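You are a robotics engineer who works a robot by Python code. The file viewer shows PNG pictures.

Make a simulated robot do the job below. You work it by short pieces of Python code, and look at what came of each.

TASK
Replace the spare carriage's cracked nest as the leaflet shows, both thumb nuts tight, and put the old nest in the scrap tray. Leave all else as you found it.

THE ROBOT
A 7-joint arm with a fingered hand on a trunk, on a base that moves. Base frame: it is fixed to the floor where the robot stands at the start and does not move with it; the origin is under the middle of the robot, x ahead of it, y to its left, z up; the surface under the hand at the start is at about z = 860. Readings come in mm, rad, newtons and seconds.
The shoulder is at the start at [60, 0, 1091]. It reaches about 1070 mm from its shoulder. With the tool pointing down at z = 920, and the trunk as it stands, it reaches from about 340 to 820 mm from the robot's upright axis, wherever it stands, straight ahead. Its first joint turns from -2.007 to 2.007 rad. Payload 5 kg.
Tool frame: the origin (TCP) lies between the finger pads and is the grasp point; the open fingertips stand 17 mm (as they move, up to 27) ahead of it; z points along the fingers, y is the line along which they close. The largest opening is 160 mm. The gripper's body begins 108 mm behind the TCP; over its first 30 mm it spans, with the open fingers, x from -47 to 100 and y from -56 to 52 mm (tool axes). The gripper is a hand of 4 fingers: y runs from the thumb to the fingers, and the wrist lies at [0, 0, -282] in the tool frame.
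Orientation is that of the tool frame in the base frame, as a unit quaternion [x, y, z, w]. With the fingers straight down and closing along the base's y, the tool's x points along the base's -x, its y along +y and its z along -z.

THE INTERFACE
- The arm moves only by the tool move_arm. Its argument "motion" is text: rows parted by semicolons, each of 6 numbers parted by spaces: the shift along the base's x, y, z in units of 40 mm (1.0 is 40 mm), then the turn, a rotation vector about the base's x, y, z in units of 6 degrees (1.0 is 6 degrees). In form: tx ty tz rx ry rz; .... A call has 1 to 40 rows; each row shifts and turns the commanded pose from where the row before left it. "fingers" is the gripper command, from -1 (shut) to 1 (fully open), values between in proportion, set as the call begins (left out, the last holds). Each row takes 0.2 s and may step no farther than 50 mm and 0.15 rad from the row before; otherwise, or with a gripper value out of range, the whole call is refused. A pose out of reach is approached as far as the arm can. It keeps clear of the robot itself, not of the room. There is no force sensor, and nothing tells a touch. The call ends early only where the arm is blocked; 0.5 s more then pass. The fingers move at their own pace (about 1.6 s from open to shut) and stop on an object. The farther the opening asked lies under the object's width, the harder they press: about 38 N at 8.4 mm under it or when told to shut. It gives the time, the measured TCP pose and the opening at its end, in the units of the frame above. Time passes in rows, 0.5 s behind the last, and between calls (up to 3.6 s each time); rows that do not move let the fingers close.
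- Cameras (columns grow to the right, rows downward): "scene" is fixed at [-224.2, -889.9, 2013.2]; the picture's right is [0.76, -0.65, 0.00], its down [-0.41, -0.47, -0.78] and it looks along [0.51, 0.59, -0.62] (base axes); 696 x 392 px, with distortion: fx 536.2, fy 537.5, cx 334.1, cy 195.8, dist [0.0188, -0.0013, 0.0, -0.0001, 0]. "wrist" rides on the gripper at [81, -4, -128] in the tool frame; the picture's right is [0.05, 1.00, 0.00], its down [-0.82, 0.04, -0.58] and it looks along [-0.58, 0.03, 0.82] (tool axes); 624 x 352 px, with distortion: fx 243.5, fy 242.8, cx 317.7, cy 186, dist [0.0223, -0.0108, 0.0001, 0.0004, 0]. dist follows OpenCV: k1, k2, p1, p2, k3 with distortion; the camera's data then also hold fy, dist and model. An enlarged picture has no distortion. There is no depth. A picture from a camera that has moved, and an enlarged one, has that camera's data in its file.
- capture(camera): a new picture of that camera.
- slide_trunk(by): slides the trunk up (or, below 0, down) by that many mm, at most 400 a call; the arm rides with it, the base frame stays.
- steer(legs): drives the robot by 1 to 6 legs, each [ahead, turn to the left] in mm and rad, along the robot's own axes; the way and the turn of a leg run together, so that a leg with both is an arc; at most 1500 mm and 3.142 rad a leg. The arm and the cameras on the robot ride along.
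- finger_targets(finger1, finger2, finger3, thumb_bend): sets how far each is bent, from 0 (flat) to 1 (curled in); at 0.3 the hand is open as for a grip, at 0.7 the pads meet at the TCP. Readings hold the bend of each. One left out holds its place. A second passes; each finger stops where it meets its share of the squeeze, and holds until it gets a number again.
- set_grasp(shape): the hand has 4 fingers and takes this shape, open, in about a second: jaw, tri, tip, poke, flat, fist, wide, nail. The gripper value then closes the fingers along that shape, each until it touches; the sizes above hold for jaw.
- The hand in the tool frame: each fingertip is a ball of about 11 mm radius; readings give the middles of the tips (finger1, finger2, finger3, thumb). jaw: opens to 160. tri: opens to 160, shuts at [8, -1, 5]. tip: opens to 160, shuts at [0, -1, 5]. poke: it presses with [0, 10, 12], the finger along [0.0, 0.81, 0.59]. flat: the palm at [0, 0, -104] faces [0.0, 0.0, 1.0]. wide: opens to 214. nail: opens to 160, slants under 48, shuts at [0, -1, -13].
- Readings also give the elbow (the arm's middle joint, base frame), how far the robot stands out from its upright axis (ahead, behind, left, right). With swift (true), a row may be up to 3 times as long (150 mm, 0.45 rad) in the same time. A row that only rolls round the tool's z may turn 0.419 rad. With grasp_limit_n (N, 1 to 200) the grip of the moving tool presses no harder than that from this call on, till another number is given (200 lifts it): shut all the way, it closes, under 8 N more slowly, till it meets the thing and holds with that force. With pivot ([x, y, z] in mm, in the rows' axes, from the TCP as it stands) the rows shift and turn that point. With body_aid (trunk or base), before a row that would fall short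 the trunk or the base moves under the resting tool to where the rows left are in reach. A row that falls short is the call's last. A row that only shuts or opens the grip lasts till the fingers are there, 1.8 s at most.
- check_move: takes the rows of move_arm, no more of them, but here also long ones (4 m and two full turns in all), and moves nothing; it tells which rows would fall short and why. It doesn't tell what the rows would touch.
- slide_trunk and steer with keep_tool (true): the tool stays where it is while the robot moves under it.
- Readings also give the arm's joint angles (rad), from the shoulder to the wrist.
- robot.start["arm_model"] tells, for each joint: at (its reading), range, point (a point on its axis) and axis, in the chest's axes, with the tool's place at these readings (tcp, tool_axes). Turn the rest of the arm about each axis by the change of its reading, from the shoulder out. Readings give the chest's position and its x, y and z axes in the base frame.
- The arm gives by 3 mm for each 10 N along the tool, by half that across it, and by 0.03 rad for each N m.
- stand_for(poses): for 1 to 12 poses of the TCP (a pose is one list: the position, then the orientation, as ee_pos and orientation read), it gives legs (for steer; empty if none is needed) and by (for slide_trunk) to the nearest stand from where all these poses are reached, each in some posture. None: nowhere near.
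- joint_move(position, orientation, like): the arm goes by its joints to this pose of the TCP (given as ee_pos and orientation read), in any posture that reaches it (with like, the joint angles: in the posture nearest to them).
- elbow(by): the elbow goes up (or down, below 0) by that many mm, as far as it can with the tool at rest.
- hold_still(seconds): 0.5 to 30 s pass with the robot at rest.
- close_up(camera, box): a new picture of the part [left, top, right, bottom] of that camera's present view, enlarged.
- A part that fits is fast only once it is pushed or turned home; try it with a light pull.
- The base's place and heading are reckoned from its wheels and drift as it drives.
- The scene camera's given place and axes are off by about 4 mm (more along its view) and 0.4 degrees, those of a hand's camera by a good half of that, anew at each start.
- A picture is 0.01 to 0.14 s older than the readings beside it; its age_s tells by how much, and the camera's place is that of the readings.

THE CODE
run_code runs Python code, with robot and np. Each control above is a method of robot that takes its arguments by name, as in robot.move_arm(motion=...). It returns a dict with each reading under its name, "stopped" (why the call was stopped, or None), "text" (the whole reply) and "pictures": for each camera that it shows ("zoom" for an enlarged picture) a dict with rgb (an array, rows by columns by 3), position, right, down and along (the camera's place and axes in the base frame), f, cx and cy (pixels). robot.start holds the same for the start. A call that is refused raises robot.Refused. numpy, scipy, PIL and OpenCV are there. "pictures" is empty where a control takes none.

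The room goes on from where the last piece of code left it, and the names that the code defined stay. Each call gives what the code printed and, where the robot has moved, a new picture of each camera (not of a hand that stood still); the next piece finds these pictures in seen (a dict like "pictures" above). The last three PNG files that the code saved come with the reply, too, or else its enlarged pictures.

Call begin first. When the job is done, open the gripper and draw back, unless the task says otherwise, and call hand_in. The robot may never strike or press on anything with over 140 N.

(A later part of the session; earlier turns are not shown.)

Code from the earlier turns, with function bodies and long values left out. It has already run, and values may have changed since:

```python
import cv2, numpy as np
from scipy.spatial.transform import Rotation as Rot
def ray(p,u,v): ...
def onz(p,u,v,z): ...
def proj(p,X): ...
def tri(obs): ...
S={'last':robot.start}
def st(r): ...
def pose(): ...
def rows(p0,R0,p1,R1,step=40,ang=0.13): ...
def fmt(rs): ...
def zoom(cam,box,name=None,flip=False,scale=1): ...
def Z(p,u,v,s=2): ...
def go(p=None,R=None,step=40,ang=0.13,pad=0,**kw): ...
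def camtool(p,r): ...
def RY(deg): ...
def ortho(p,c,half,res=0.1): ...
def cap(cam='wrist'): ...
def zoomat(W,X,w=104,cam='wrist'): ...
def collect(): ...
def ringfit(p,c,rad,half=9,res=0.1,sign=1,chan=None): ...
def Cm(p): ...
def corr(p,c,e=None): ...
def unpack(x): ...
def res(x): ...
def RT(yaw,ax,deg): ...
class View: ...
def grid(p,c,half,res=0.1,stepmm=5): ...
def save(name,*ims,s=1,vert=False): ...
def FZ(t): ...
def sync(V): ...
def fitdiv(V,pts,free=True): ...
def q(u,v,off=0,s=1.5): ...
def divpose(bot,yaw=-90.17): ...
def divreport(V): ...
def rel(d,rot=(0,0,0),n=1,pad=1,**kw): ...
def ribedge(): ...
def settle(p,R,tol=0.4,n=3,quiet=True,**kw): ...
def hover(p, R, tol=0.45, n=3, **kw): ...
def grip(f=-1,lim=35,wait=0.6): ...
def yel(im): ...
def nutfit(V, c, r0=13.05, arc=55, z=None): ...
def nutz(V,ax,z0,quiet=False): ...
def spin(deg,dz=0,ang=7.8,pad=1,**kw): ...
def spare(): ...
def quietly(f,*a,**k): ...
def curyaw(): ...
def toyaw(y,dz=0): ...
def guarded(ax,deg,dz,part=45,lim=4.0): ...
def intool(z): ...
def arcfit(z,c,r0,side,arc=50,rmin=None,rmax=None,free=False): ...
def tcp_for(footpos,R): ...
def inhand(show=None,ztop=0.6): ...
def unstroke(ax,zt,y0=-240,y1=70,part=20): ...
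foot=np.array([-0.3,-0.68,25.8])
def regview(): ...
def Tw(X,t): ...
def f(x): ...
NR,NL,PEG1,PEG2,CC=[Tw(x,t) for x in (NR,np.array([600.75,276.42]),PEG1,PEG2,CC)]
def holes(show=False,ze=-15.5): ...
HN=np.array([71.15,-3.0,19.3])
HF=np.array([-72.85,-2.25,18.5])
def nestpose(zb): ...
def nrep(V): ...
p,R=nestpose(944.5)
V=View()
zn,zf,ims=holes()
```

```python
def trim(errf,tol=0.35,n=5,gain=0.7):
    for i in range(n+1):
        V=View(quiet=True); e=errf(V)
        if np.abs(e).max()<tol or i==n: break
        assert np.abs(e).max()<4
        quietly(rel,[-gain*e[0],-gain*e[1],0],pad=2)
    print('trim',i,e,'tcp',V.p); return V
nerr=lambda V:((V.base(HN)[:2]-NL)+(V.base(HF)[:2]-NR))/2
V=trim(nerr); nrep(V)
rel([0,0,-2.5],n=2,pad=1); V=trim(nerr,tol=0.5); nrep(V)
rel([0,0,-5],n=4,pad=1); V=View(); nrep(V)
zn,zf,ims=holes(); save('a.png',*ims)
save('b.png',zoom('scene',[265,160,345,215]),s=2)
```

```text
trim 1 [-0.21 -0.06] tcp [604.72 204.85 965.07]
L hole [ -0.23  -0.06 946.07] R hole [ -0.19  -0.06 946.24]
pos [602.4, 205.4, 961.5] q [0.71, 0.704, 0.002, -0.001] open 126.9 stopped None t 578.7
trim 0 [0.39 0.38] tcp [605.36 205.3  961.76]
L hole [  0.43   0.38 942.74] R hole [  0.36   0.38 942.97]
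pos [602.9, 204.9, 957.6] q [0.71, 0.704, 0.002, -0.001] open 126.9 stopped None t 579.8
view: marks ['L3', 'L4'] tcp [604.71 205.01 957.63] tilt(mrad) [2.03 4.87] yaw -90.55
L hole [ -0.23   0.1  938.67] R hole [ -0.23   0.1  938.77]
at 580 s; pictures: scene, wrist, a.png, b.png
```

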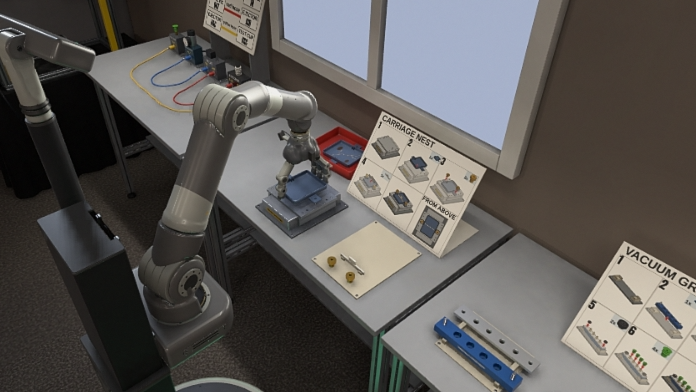

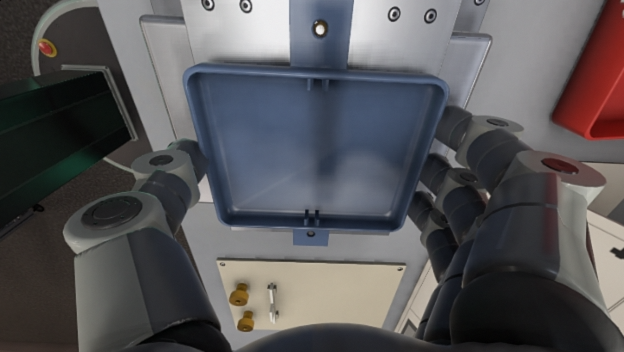

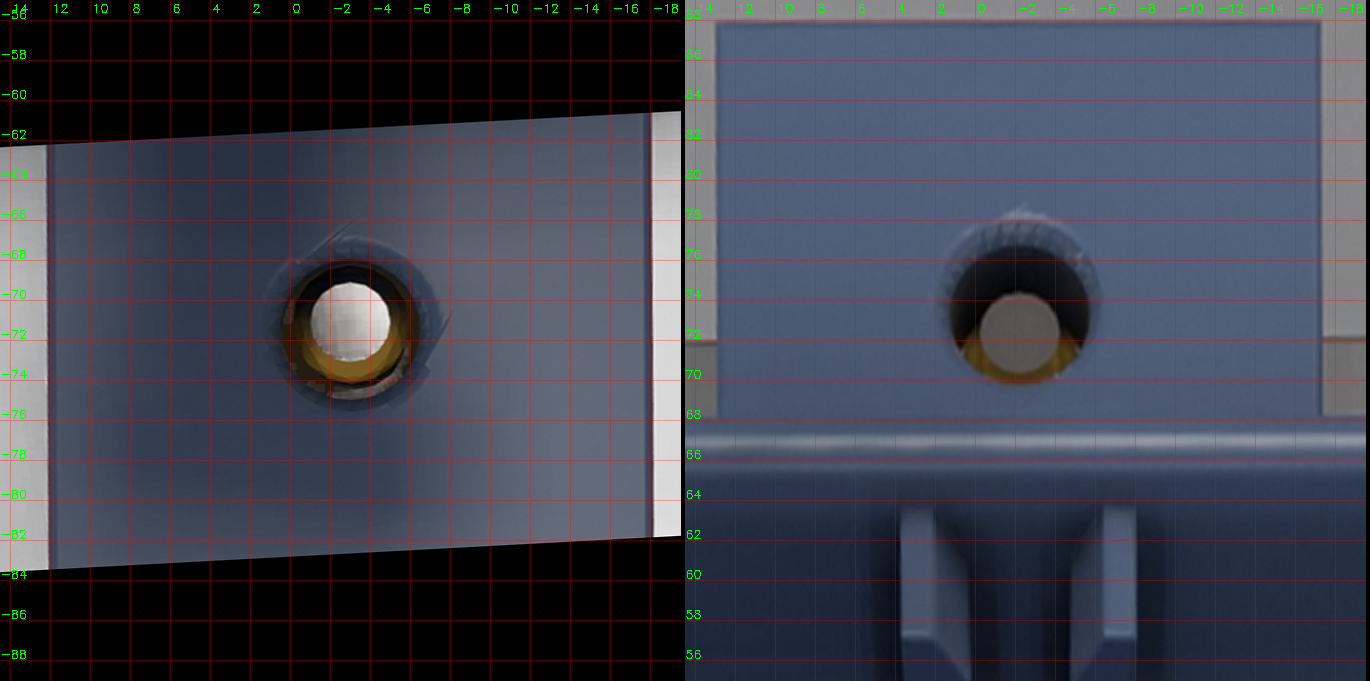

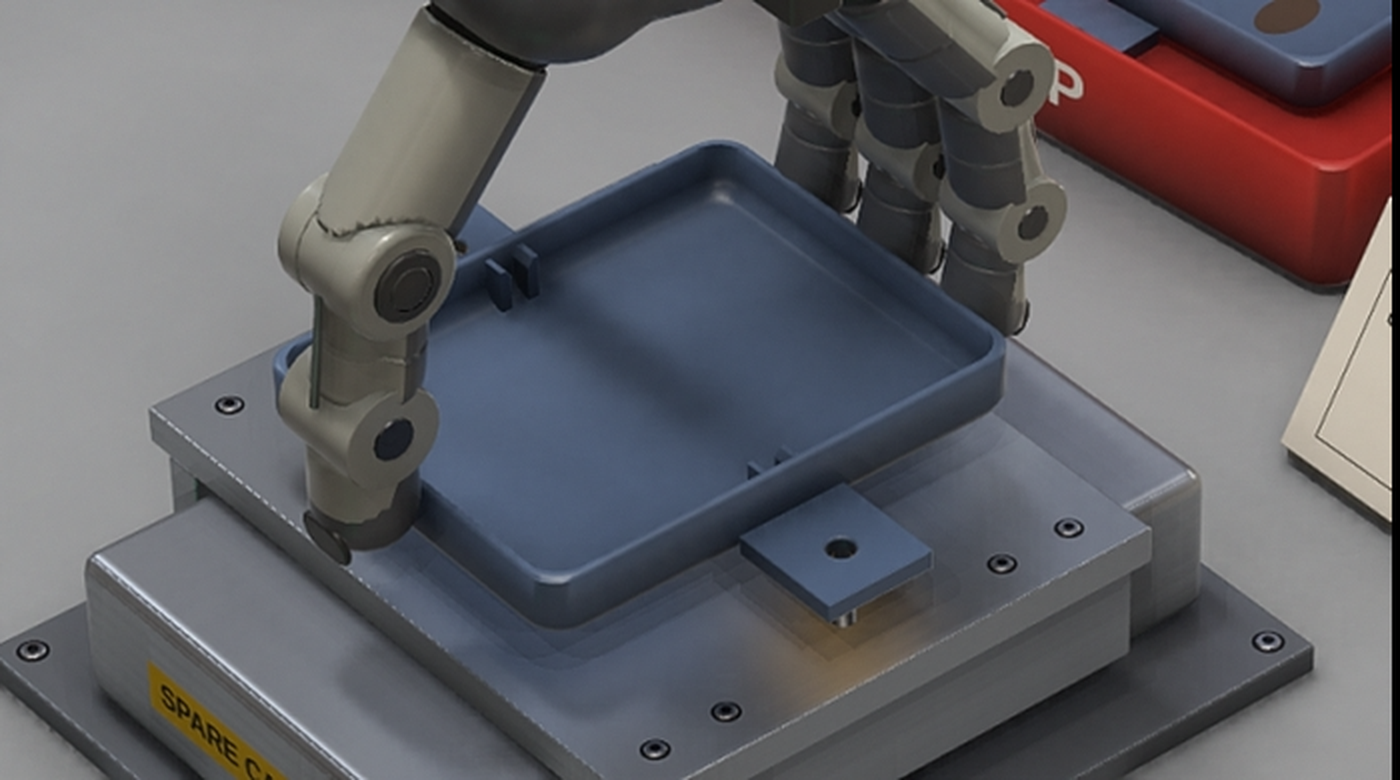

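```python
rel([0,0,-10],n=5,pad=1); V=View(); a,b=nrep(V)
rel([0,0,-(a[2]-921.7)],n=4,pad=1); V=View(); a,b=nrep(V)
zn,zf,ims=holes(); save('a.png',*ims)
if a[2]<922.9:
    r=st(robot.move_arm(motion='0 0 0 0 0 0',fingers=0.95))
    rel([0,0,30],n=5,pad=0); rel([0,0,50],n=2,pad=1); V=View()
save('b.png',zoom('scene',[265,160,345,215]),s=2)
```

```text
pos [602.9, 205.0, 947.4] q [0.71, 0.704, 0.002, -0.001] open 127.2 stopped None t 581.2
view: marks ['R1', 'R2', 'R3', 'R4', 'L3', 'L4'] tcp [605.13 204.72 946.92] tilt(mrad) [0.66 3.75] yaw -90.53
L hole [  0.14  -0.21 927.88] R hole [  0.2   -0.21 928.14]
pos [604.8, 204.0, 941.9] q [0.71, 0.704, 0.002, -0.001] open 127.6 stopped None t 582.3
view: marks ['R1', 'R2', 'R3', 'R4', 'L3', 'L4', 'c2'] tcp [604.96 204.48 941.8 ] tilt(mrad) [0.32 3.62] yaw -90.54
L hole [ -0.03  -0.44 922.76] R hole [  0.    -0.45 923.04]
pos [604.8, 204.0, 941.6] q [0.71, 0.704, 0.002, -0.001] open 155.4 stopped None t 583.7
pos [602.4, 205.3, 970.5] q [0.71, 0.704, 0.002, -0.001] open 155.6 stopped None t 585.2
pos [603.5, 206.9, 1020.8] q [0.71, 0.704, 0.002, -0.001] open 155.6 stopped None t 586.1
view: marks ['R1', 'R2', 'R3', 'R4', 'L3', 'L4'] tcp [ 605.37  205.45 1021.12] tilt(mrad) [1.49 4.07] yaw -90.54
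at 586 s; pictures: scene, wrist, a.png, b.png
```

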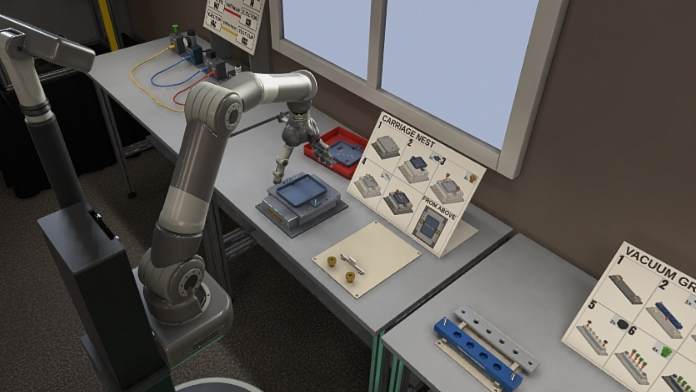

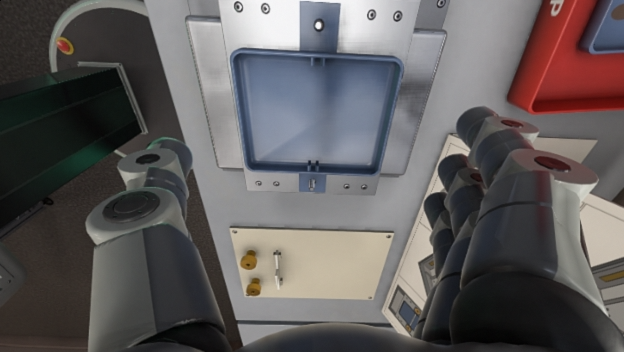

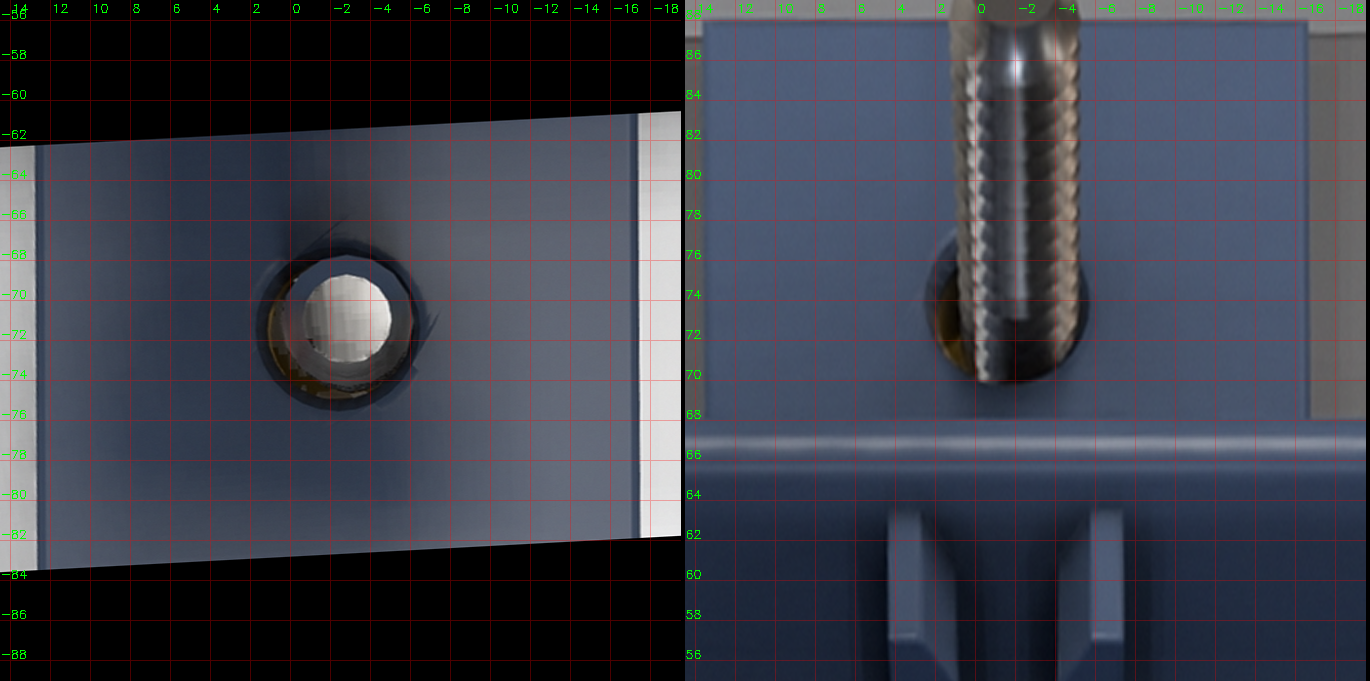

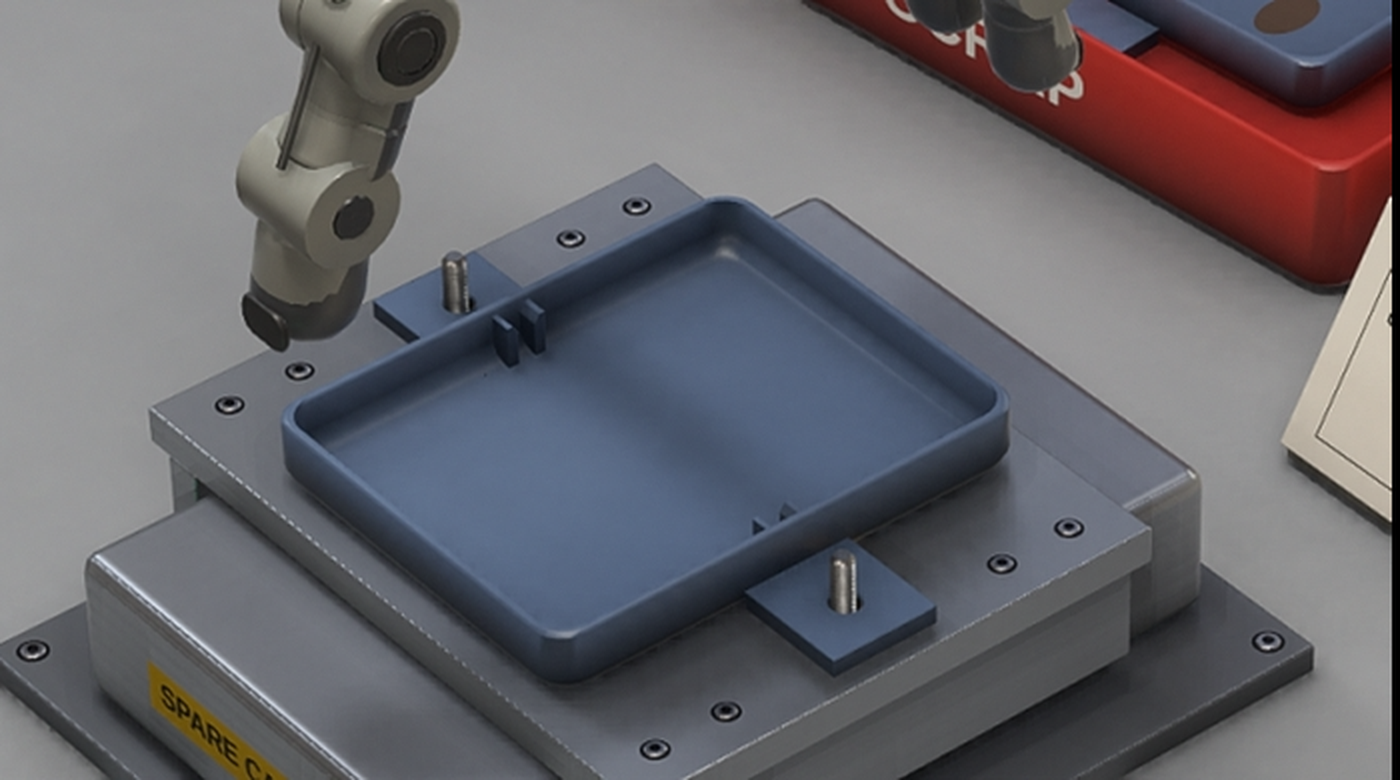

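```python
sync(V)
r=st(robot.set_grasp(shape='tip'))
def picknut(PEG):
    R=RY(-90)
    quietly(go,[*PEG,1000],R,fingers=-0.56)
    V=quietly(hover,[*PEG,915],R,tol=0.6,n=1)
    c,z,im,rs=nutfit(V,[*PEG,891.7]); print('nut at',c,c-PEG,'tcp',V.p)
    quietly(rel,[c[0]-V.p[0],c[1]-V.p[1],899-V.p[2]],n=3,pad=1)
    def err(V):
        c,z,im,rs=nutfit(V,[*PEG,891.7]); return V.p[:2]-c
    V=trim(err,tol=0.4,n=3)
    quietly(rel,[0,0,892.3-V.p[2]],n=3,pad=1)
    V=View(); print(err(V))
    grip(lim=15); spare()
    V=View(); inhand(ztop=0.2)
    quietly(rel,[0,0,12],n=6,pad=0); quietly(rel,[0,0,24],n=3,pad=1)
    V=View(); t,f,i1,i2=inhand(ztop=0.2); save('a.png',i1,i2,s=1.5)
    return V,t,f
V,tp,ft=picknut(PEG2)
save('b.png',zoom('scene',[305,215,375,285]),s=2)
```

```text
pos [603.4, 206.8, 1020.8] q [0.71, 0.704, 0.002, -0.001] open 159.6 stopped None t 587.0
nut at [500.52 -64.96] [-0.69  0.44] tcp [501.21 -65.   915.63]
trim 3 [0.14 0.43] tcp [500.62 -64.39 898.5 ]
view: marks ['c1', 'c2'] tcp [500.09 -64.92 892.58] tilt(mrad) [0.79 2.48] yaw -90.22
[-0.4  -0.13]
pos [498.9, -64.4, 892.0] q [0.71, 0.705, 0.001, 0.0] open 22.0 stopped None t 597.0
  tips [[30.1, 104.5, 0.3], [0.4, 20.4, 5.6], [-30.2, 105.2, -1.0], [0.4, -23.4, 3.5]]
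view: marks ['c1', 'c2'] tcp [500.57 -64.82 892.33] tilt(mrad) [1.72 2.35] yaw -90.22
in hand: top [-0.59 -0.11] foot [-0.07 -0.12]
view: marks ['c1', 'c2'] tcp [500.66 -65.42 928.11] tilt(mrad) [2.34 1.52] yaw -90.22
in hand: top [-0.64 -0.21] foot [-0.16 -0.37]
at 600 s; pictures: scene, wrist, a.png, b.png
```

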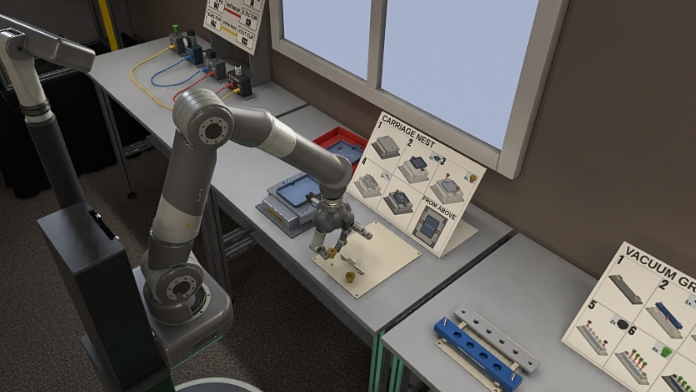

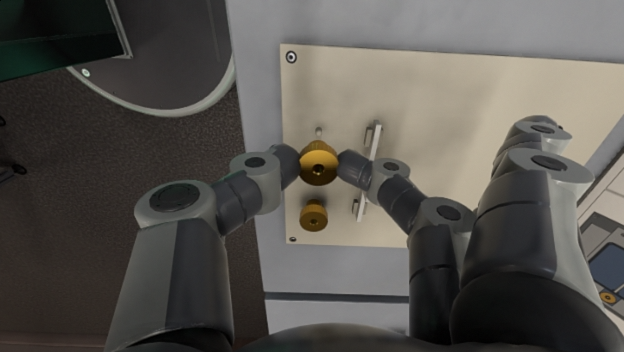

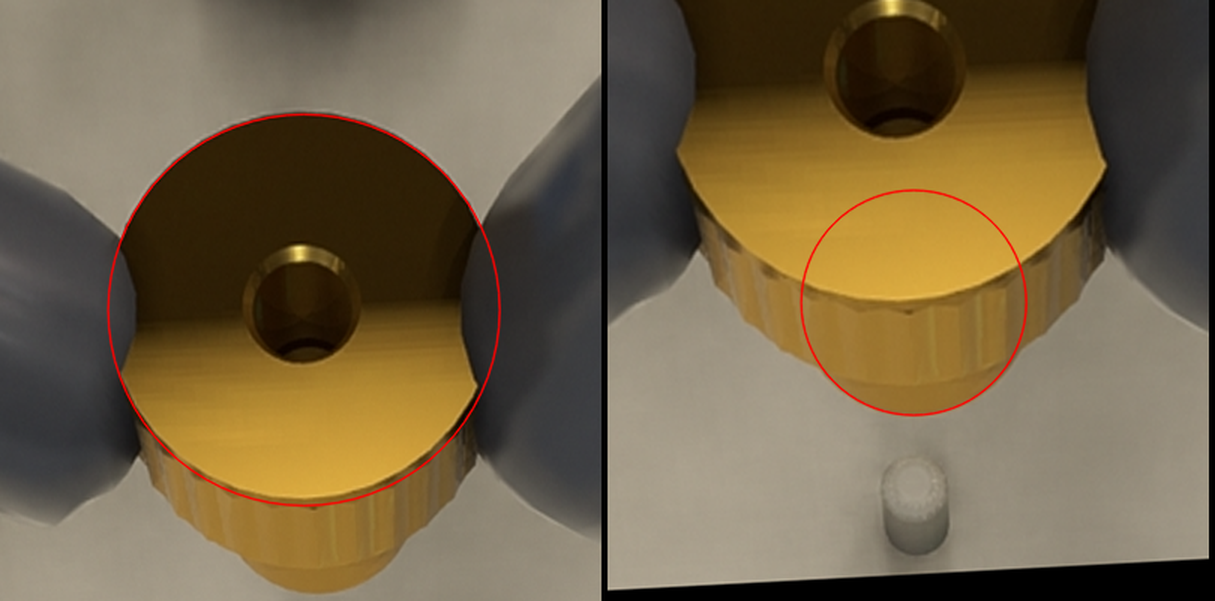

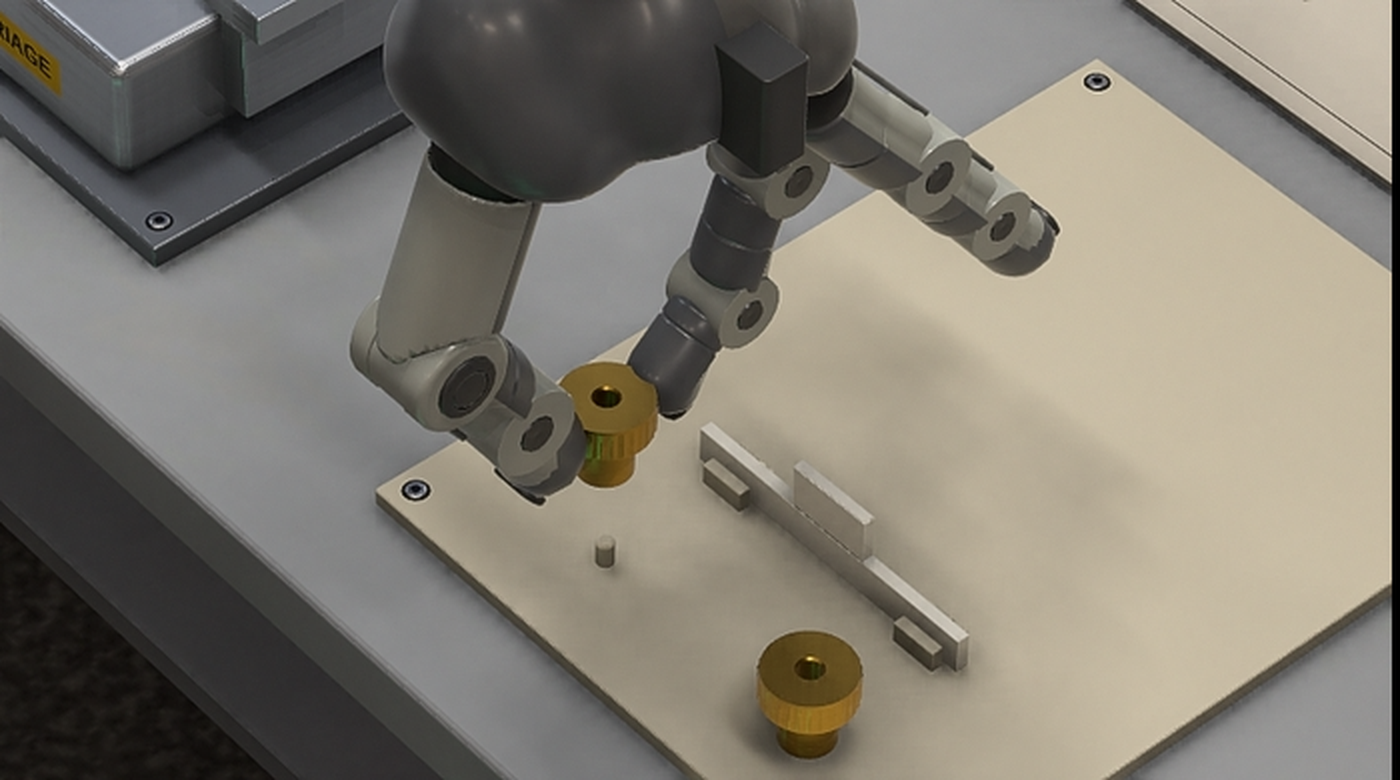

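```python
def putnut(ax,V):
    global foot
    R=RY(-90); sync(V)
    quietly(go,[*V.p[:2],1000],R,step=20)
    quietly(go,[*ax,1000],R,step=30)
    t,f,i1,i2=inhand(ztop=-0.3); foot=np.array([-f[0],f[1],26.3])
    V=quietly(hover,tcp_for([*ax,952],R),R,tol=0.7,n=1)
    ferr=lambda V:V.base(foot)[:2]-ax
    quietly(rel,[0,0,943-V.base(foot)[2]],n=3,pad=1)
    V=trim(ferr,tol=0.3); print(V.base(foot))
    quietly(rel,[0,0,-5],n=5,pad=1); V=View(quiet=True); print(V.base(foot)); inhand(ztop=-0.3)
    return V
V=putnut(NL,V)
save('b.png',zoom('scene',[265,155,325,205]),s=2)
```

```text
in hand: top [-0.15 -0.27] foot [ 0.12 -0.39]
trim 5 [-0.16 -0.34] tcp [602.89 276.   969.52]
[602.5  275.83 943.22]
[602.51 275.82 938.58]
in hand: top [-0.19 -0.28] foot [-0.08 -0.44]
at 611 s; pictures: scene, wrist, b.png
```

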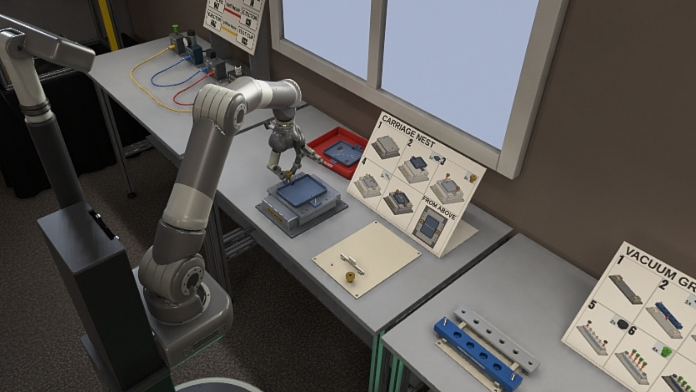

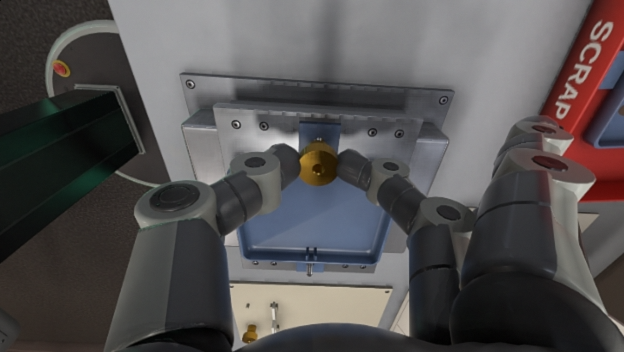

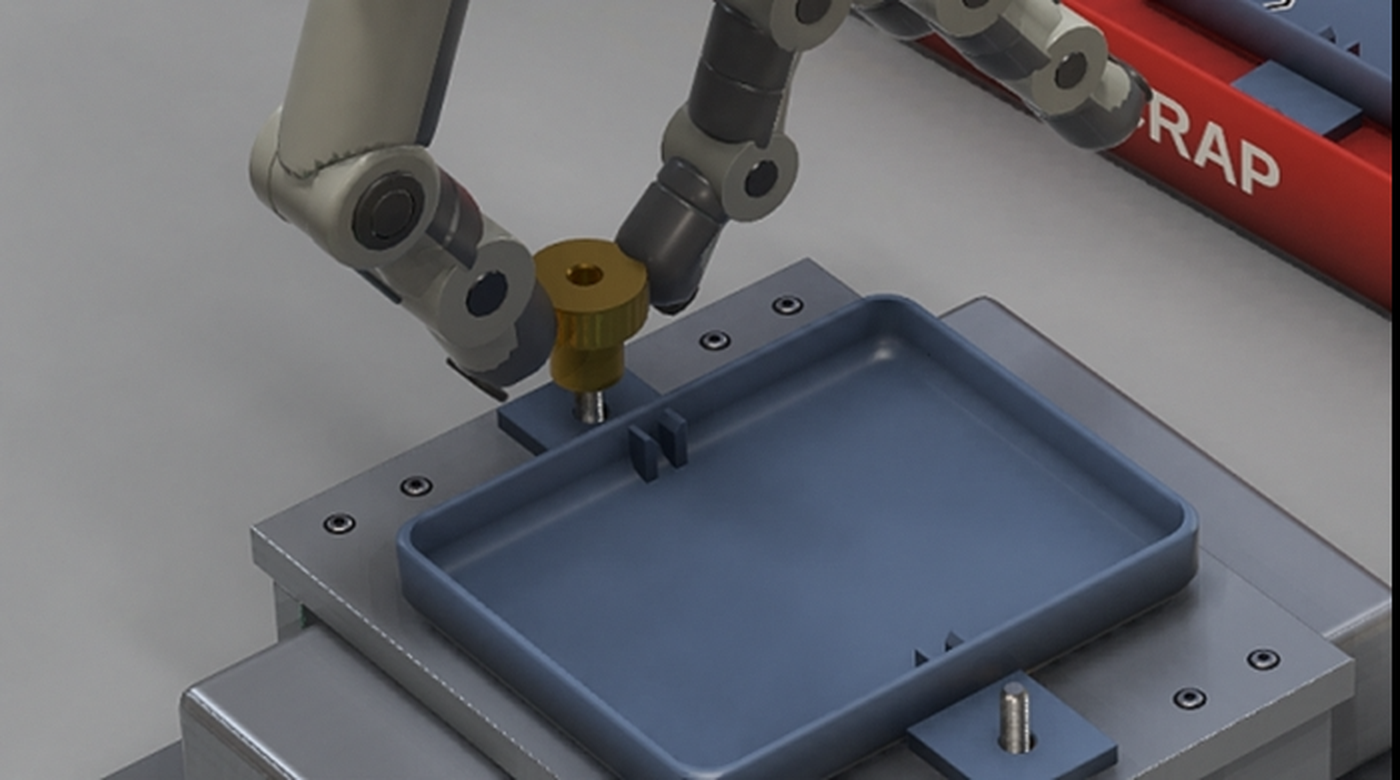

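```python
quietly(rel,[0,0,-5],n=4,pad=1); V=View(); nutz(V,NL,959.5)
quietly(rel,[0,0,-3.5],n=3,pad=1); V=View(); nutz(V,NL,956)
S['last']=robot.move_arm(motion='0 0 0 0 0 0',fingers=-0.55)
quietly(rel,[0,0,12],n=2,pad=1); V=View(); zt,_=nutz(V,NL,956)
save('b.png',zoom('scene',[265,155,325,205]),s=2)
```

```text
view: marks ['L1', 'L2', 'L3', 'L4'] tcp [602.63 275.82 960.14] tilt(mrad) [-0.02 -0.53] yaw -89.77
nut top z 959.98  side -0.24  rs 0.02
view: marks ['L1', 'L2', 'L3', 'L4'] tcp [602.84 276.53 956.99] tilt(mrad) [ 0.34 -1.42] yaw -89.73
nut top z 955.85  side -0.06  rs 0.02
view: marks ['R1', 'R2', 'R3', 'R4', 'L1', 'L2', 'L3', 'L4'] tcp [602.32 276.04 968.47] tilt(mrad) [ 0.19 -1.48] yaw -89.81
nut top z 955.88  side -0.05  rs 0.02
at 616 s; pictures: scene, wrist, b.png
```

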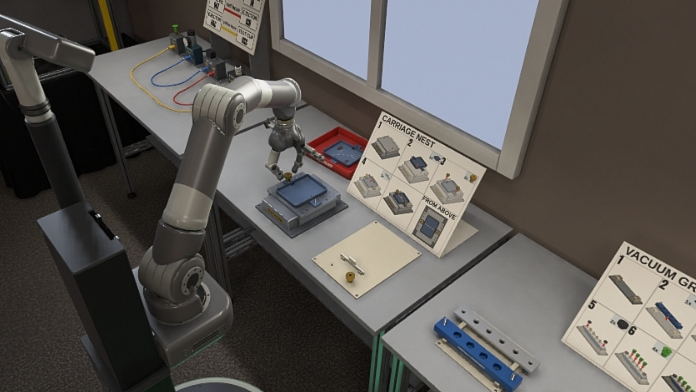

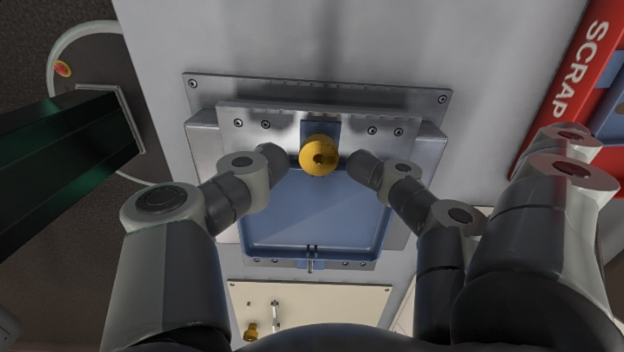

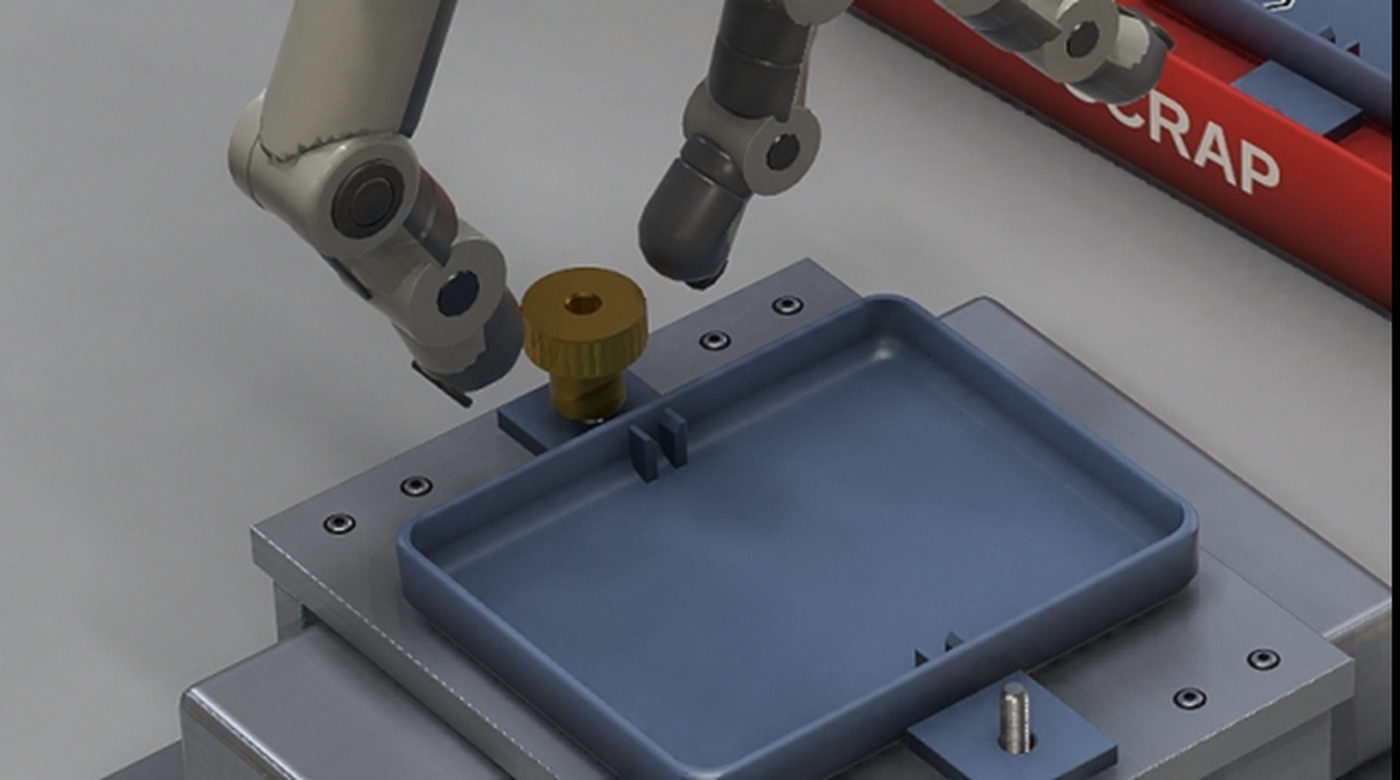

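```python
def instroke(ax,zt,y0=70,y1=-240,press=0.0,zg=961.0,pull=False,part=20,lim=15):
    quietly(toyaw,y0)
    V=quietly(hover,[*ax,zg+8],RY(y0),tol=0.7,n=1)
    za,_=nutz(V,ax,zt,True)
    quietly(rel,[ax[0]-V.p[0],ax[1]-V.p[1],zg-V.p[2]],n=2,pad=1)
    for k in range(3):
        V=View(quiet=True); e=V.p-np.r_[ax,zg]
        if np.abs(e[:2]).max()<0.6 and abs(e[2])<0.4: break
        quietly(rel,-0.7*e,n=1,pad=1)
    r=quietly(grip,lim=lim); op=r['opening']; spare()
    if press: quietly(rel,[0,0,-press],n=1,pad=1)
    V=View(quiet=True); p0=V.p.copy(); z0,_=nutz(V,ax,za,True)
    r=guarded(ax,y1-y0,(y1-y0)/360,part=part,lim=3.5)
    V=View(quiet=True); zb,_=nutz(V,ax,za+(y1-y0)/360,True); p1=V.p.copy(); zc=0
    if pull:
        quietly(rel,[0,0,press+2.0],n=2,pad=1); V=View(quiet=True); zc,_=nutz(V,ax,zb,True)
        quietly(rel,[0,0,-2.0],n=1,pad=1)
    S['last']=robot.move_arm(motion='0 0 0 0 0 0',fingers=-0.55)
    quietly(rel,[0,0,8],n=2,pad=1)
    V=View(quiet=True); zd,_=nutz(V,ax,zb,True)
    print('top %.2f, gripped %.2f -> %.2f, pulled %.2f, let go %.2f | open %.1f | tcp'%(za,z0,zb,zc,zd,op),p0,p1)
    return zd
sync(V)
zt=instroke(NL,zt,press=1.5,zg=961.3,pull=True)
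save('b.png',zoom('scene',[265,155,325,205]),s=2)
```

```text
51:(-1.7,1.4,960.4|19.9,-23.0) 31:(-1.5,1.4,960.2|19.9,-23.0) 12:(-1.4,1.2,960.3|19.9,-23.0) -8:(-1.4,1.1,960.2|19.9,-23.0) -27:(-1.3,1.0,960.3|19.9,-23.0) -46:(-1.4,0.9,960.4|19.9,-23.0) -66:(-1.4,0.8,960.2|19.9,-23.0) -85:(-1.8,1.1,959.9|19.9,-23.0) -104:(-1.9,1.1,959.8|19.9,-23.0) -124:(-2.0,1.1,959.9|19.9,-23.0) -143:(-2.2,1.2,959.8|19.9,-22.5) -163:(-2.3,1.2,959.8|19.9,-22.5) -182:(-2.2,1.2,959.8|19.9,-22.5) -201:(-2.3,1.2,959.8|19.9,-22.5) -221:(-2.0,1.1,959.7|19.9,-22.5) -240:(-2.2,1.3,959.6|19.9,-22.5)
top 955.66, gripped 955.66 -> 954.99, pulled 955.08, let go 954.71 | open 21.2 | tcp [602.33 276.58 960.85] [602.45 276.13 960.42]
at 645 s; pictures: scene, wrist, b.png
```

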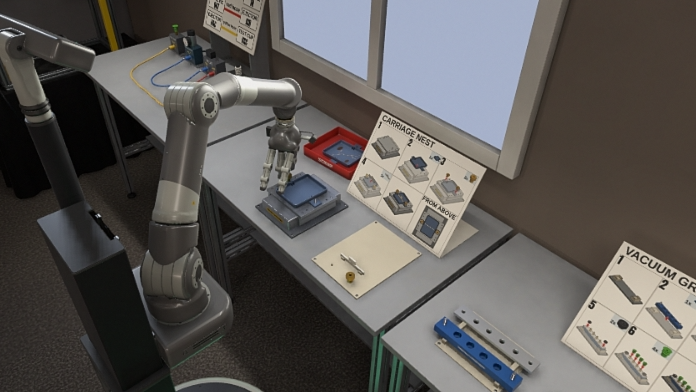

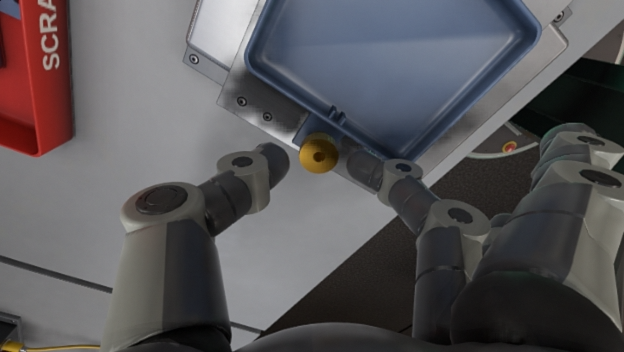

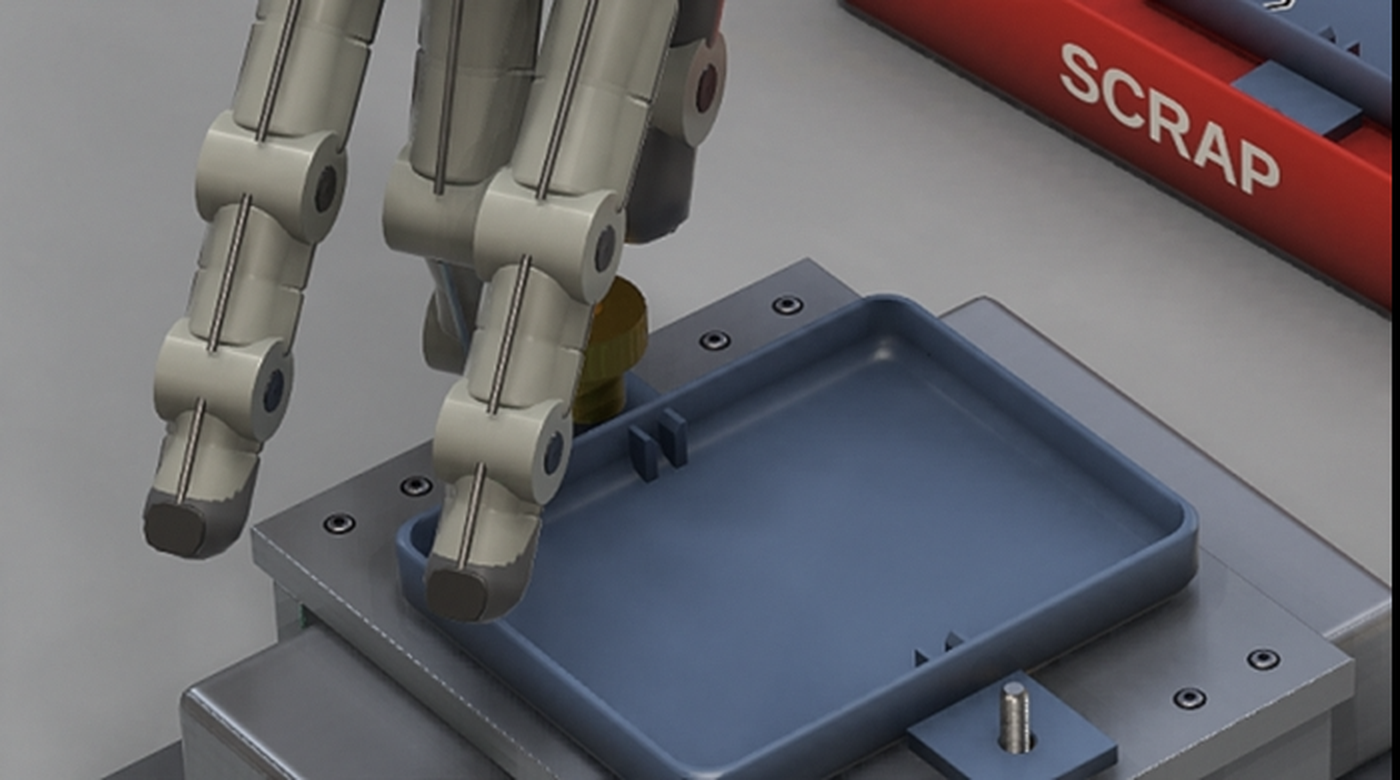

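```python
VERB=False
for i in range(3):
    zt=instroke(NL,zt,zg=961.0 if i<2 else 960.7)
quietly(toyaw,-90); V=View(); ztL,_=nutz(V,NL,zt)
save('b.png',zoom('scene',[265,155,325,205]),s=2)
```

```text
top 954.86, gripped 954.92 -> 954.53, pulled 0.00, let go 953.81 | open 21.3 | tcp [602.6  276.04 961.16] [602.1  275.57 962.49]
   51:(-1.5,-0.3,963.0|19.9,-22.5) 31:(-2.9,1.4,963.4|19.3,-20.9) 12:(-2.3,1.8,966.5|14.1,-13.9) -8:(-0.8,3.0,966.1|13.1,-13.9) -27:(-0.1,1.5,966.0|13.1,-13.9) -46:(0.7,1.3,967.6|13.1,-15.2) -66:(0.8,0.1,966.8|13.1,-15.2) -85:(1.2,0.7,966.3|13.1,-15.2) -104:(1.8,-0.7,967.0|13.1,-15.2) -124:(1.3,-1.5,966.2|12.3,-15.2) -143:(1.6,-2.6,966.4|12.3,-14.4) -163:(0.1,-2.9,966.8|12.3,-14.4) -182:(-0.8,-2.5,966.7|12.3,-15.1) -201:(-3.2,-2.6,966.1|12.3,-14.2)
Traceback (most recent call last):
  File "code79", line 4, in <module>
    zt=instroke(NL,zt,zg=961.0 if i<2 else 960.7)
  File "code78", line 14, in instroke
    r=guarded(ax,y1-y0,(y1-y0)/360,part=part,lim=3.5)
  File "code41", line 9, in guarded
    if np.linalg.norm(e)>lim: print('  ',' '.join(tr)); raise RuntimeError('off axis')
                                                        ^^^^^^^^^^^^^^^^^^^^^^^^^^^^^^
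RuntimeError: off axis
at 705 s; pictures: scene, wrist, 2422_zoom.png, 2423_zoom.png, 2424_zoom.png
```

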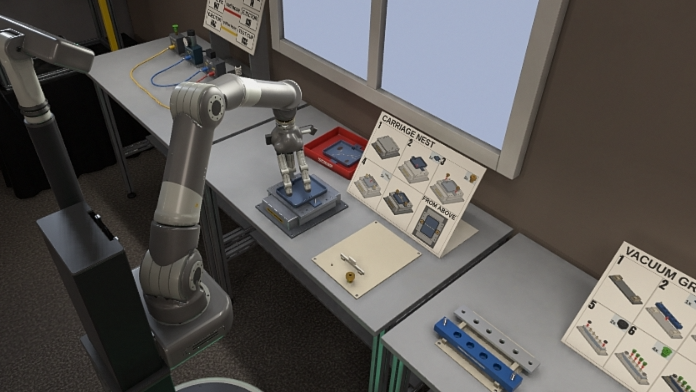

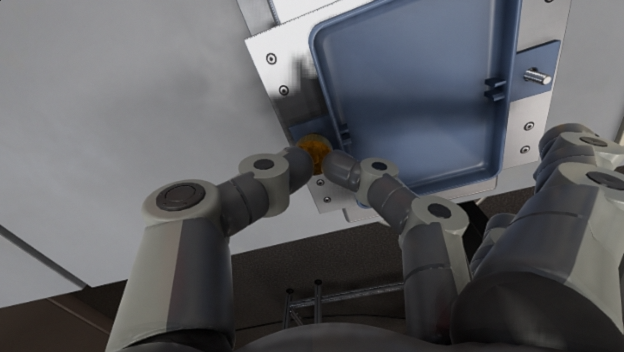

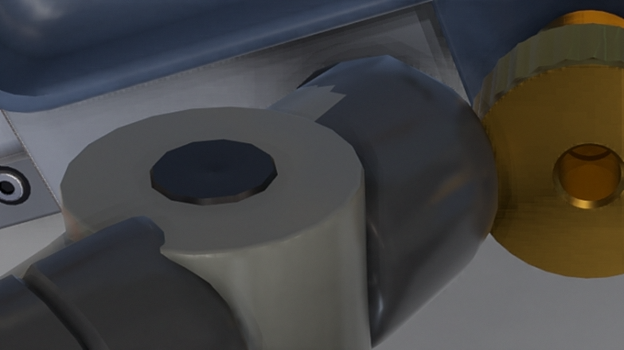

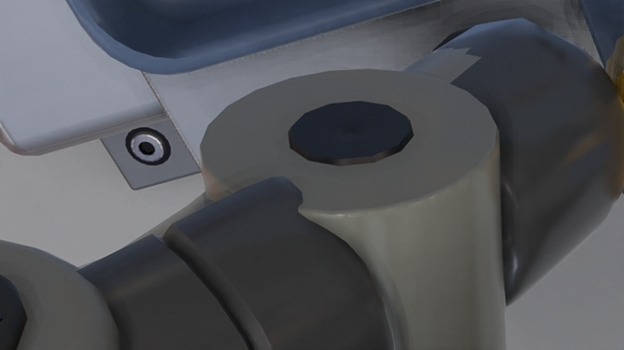

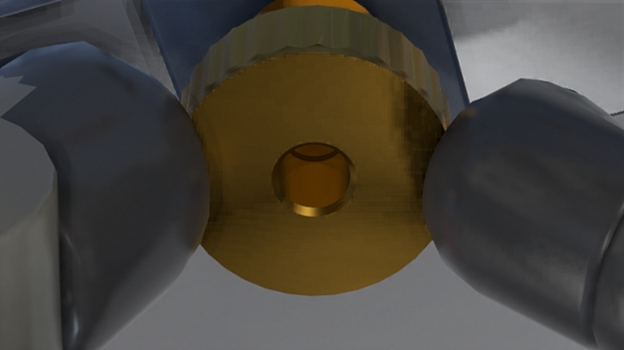

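```python
quietly(rel,[0,0,9],n=3,pad=0,fingers=-0.56)
quietly(rel,[0,0,0],n=1,pad=3)
quietly(toyaw,-82)
V=hover([*NL,968],RY(-82),tol=0.5); zt,_=nutz(V,NL,953.3)
def polar(z,c,r0=10,r1=16):
    im,xs,ys=ortho(z,c,20,0.05)
    th=np.radians(np.arange(0,360,0.25)); rr=np.arange(r0,r1,0.04)
    T,Rr=np.meshgrid(th,rr)
    return cv2.remap(im,(400-Rr*20*np.sin(T)).astype(np.float32),(400-Rr*20*np.cos(T)).astype(np.float32),cv2.INTER_LINEAR)
z=V.at([*NL,zt-4],70)
save('a.png',polar(z,[*NL,zt]),polar(z,[*NL,zt-5]),polar(z,[*NL,zt-10]),vert=True)
save('b.png',z,s=2)
```

```text
pos [601.4, 275.9, 967.4] q [0.66, 0.751, -0.002, -0.001] open 35.9 stopped None t 711.4
pos [602.7, 276.3, 966.6] q [0.656, 0.755, 0.003, 0.0] open 35.9 stopped None t 712.2
pos [601.0, 276.4, 967.8] q [0.656, 0.755, 0.003, 0.0] open 35.9 stopped None t 712.8
pos [601.7, 275.4, 968.6] q [0.656, 0.754, -0.003, 0.004] open 35.9 stopped None t 713.5
hover [602.93 275.29 967.86] err [ 0.27 -0.88 -0.14] tilt [ 3.27 -8.88]
nut top z 953.58  side 0.02  rs 0.05
at 714 s; pictures: scene, wrist, a.png, b.png
```

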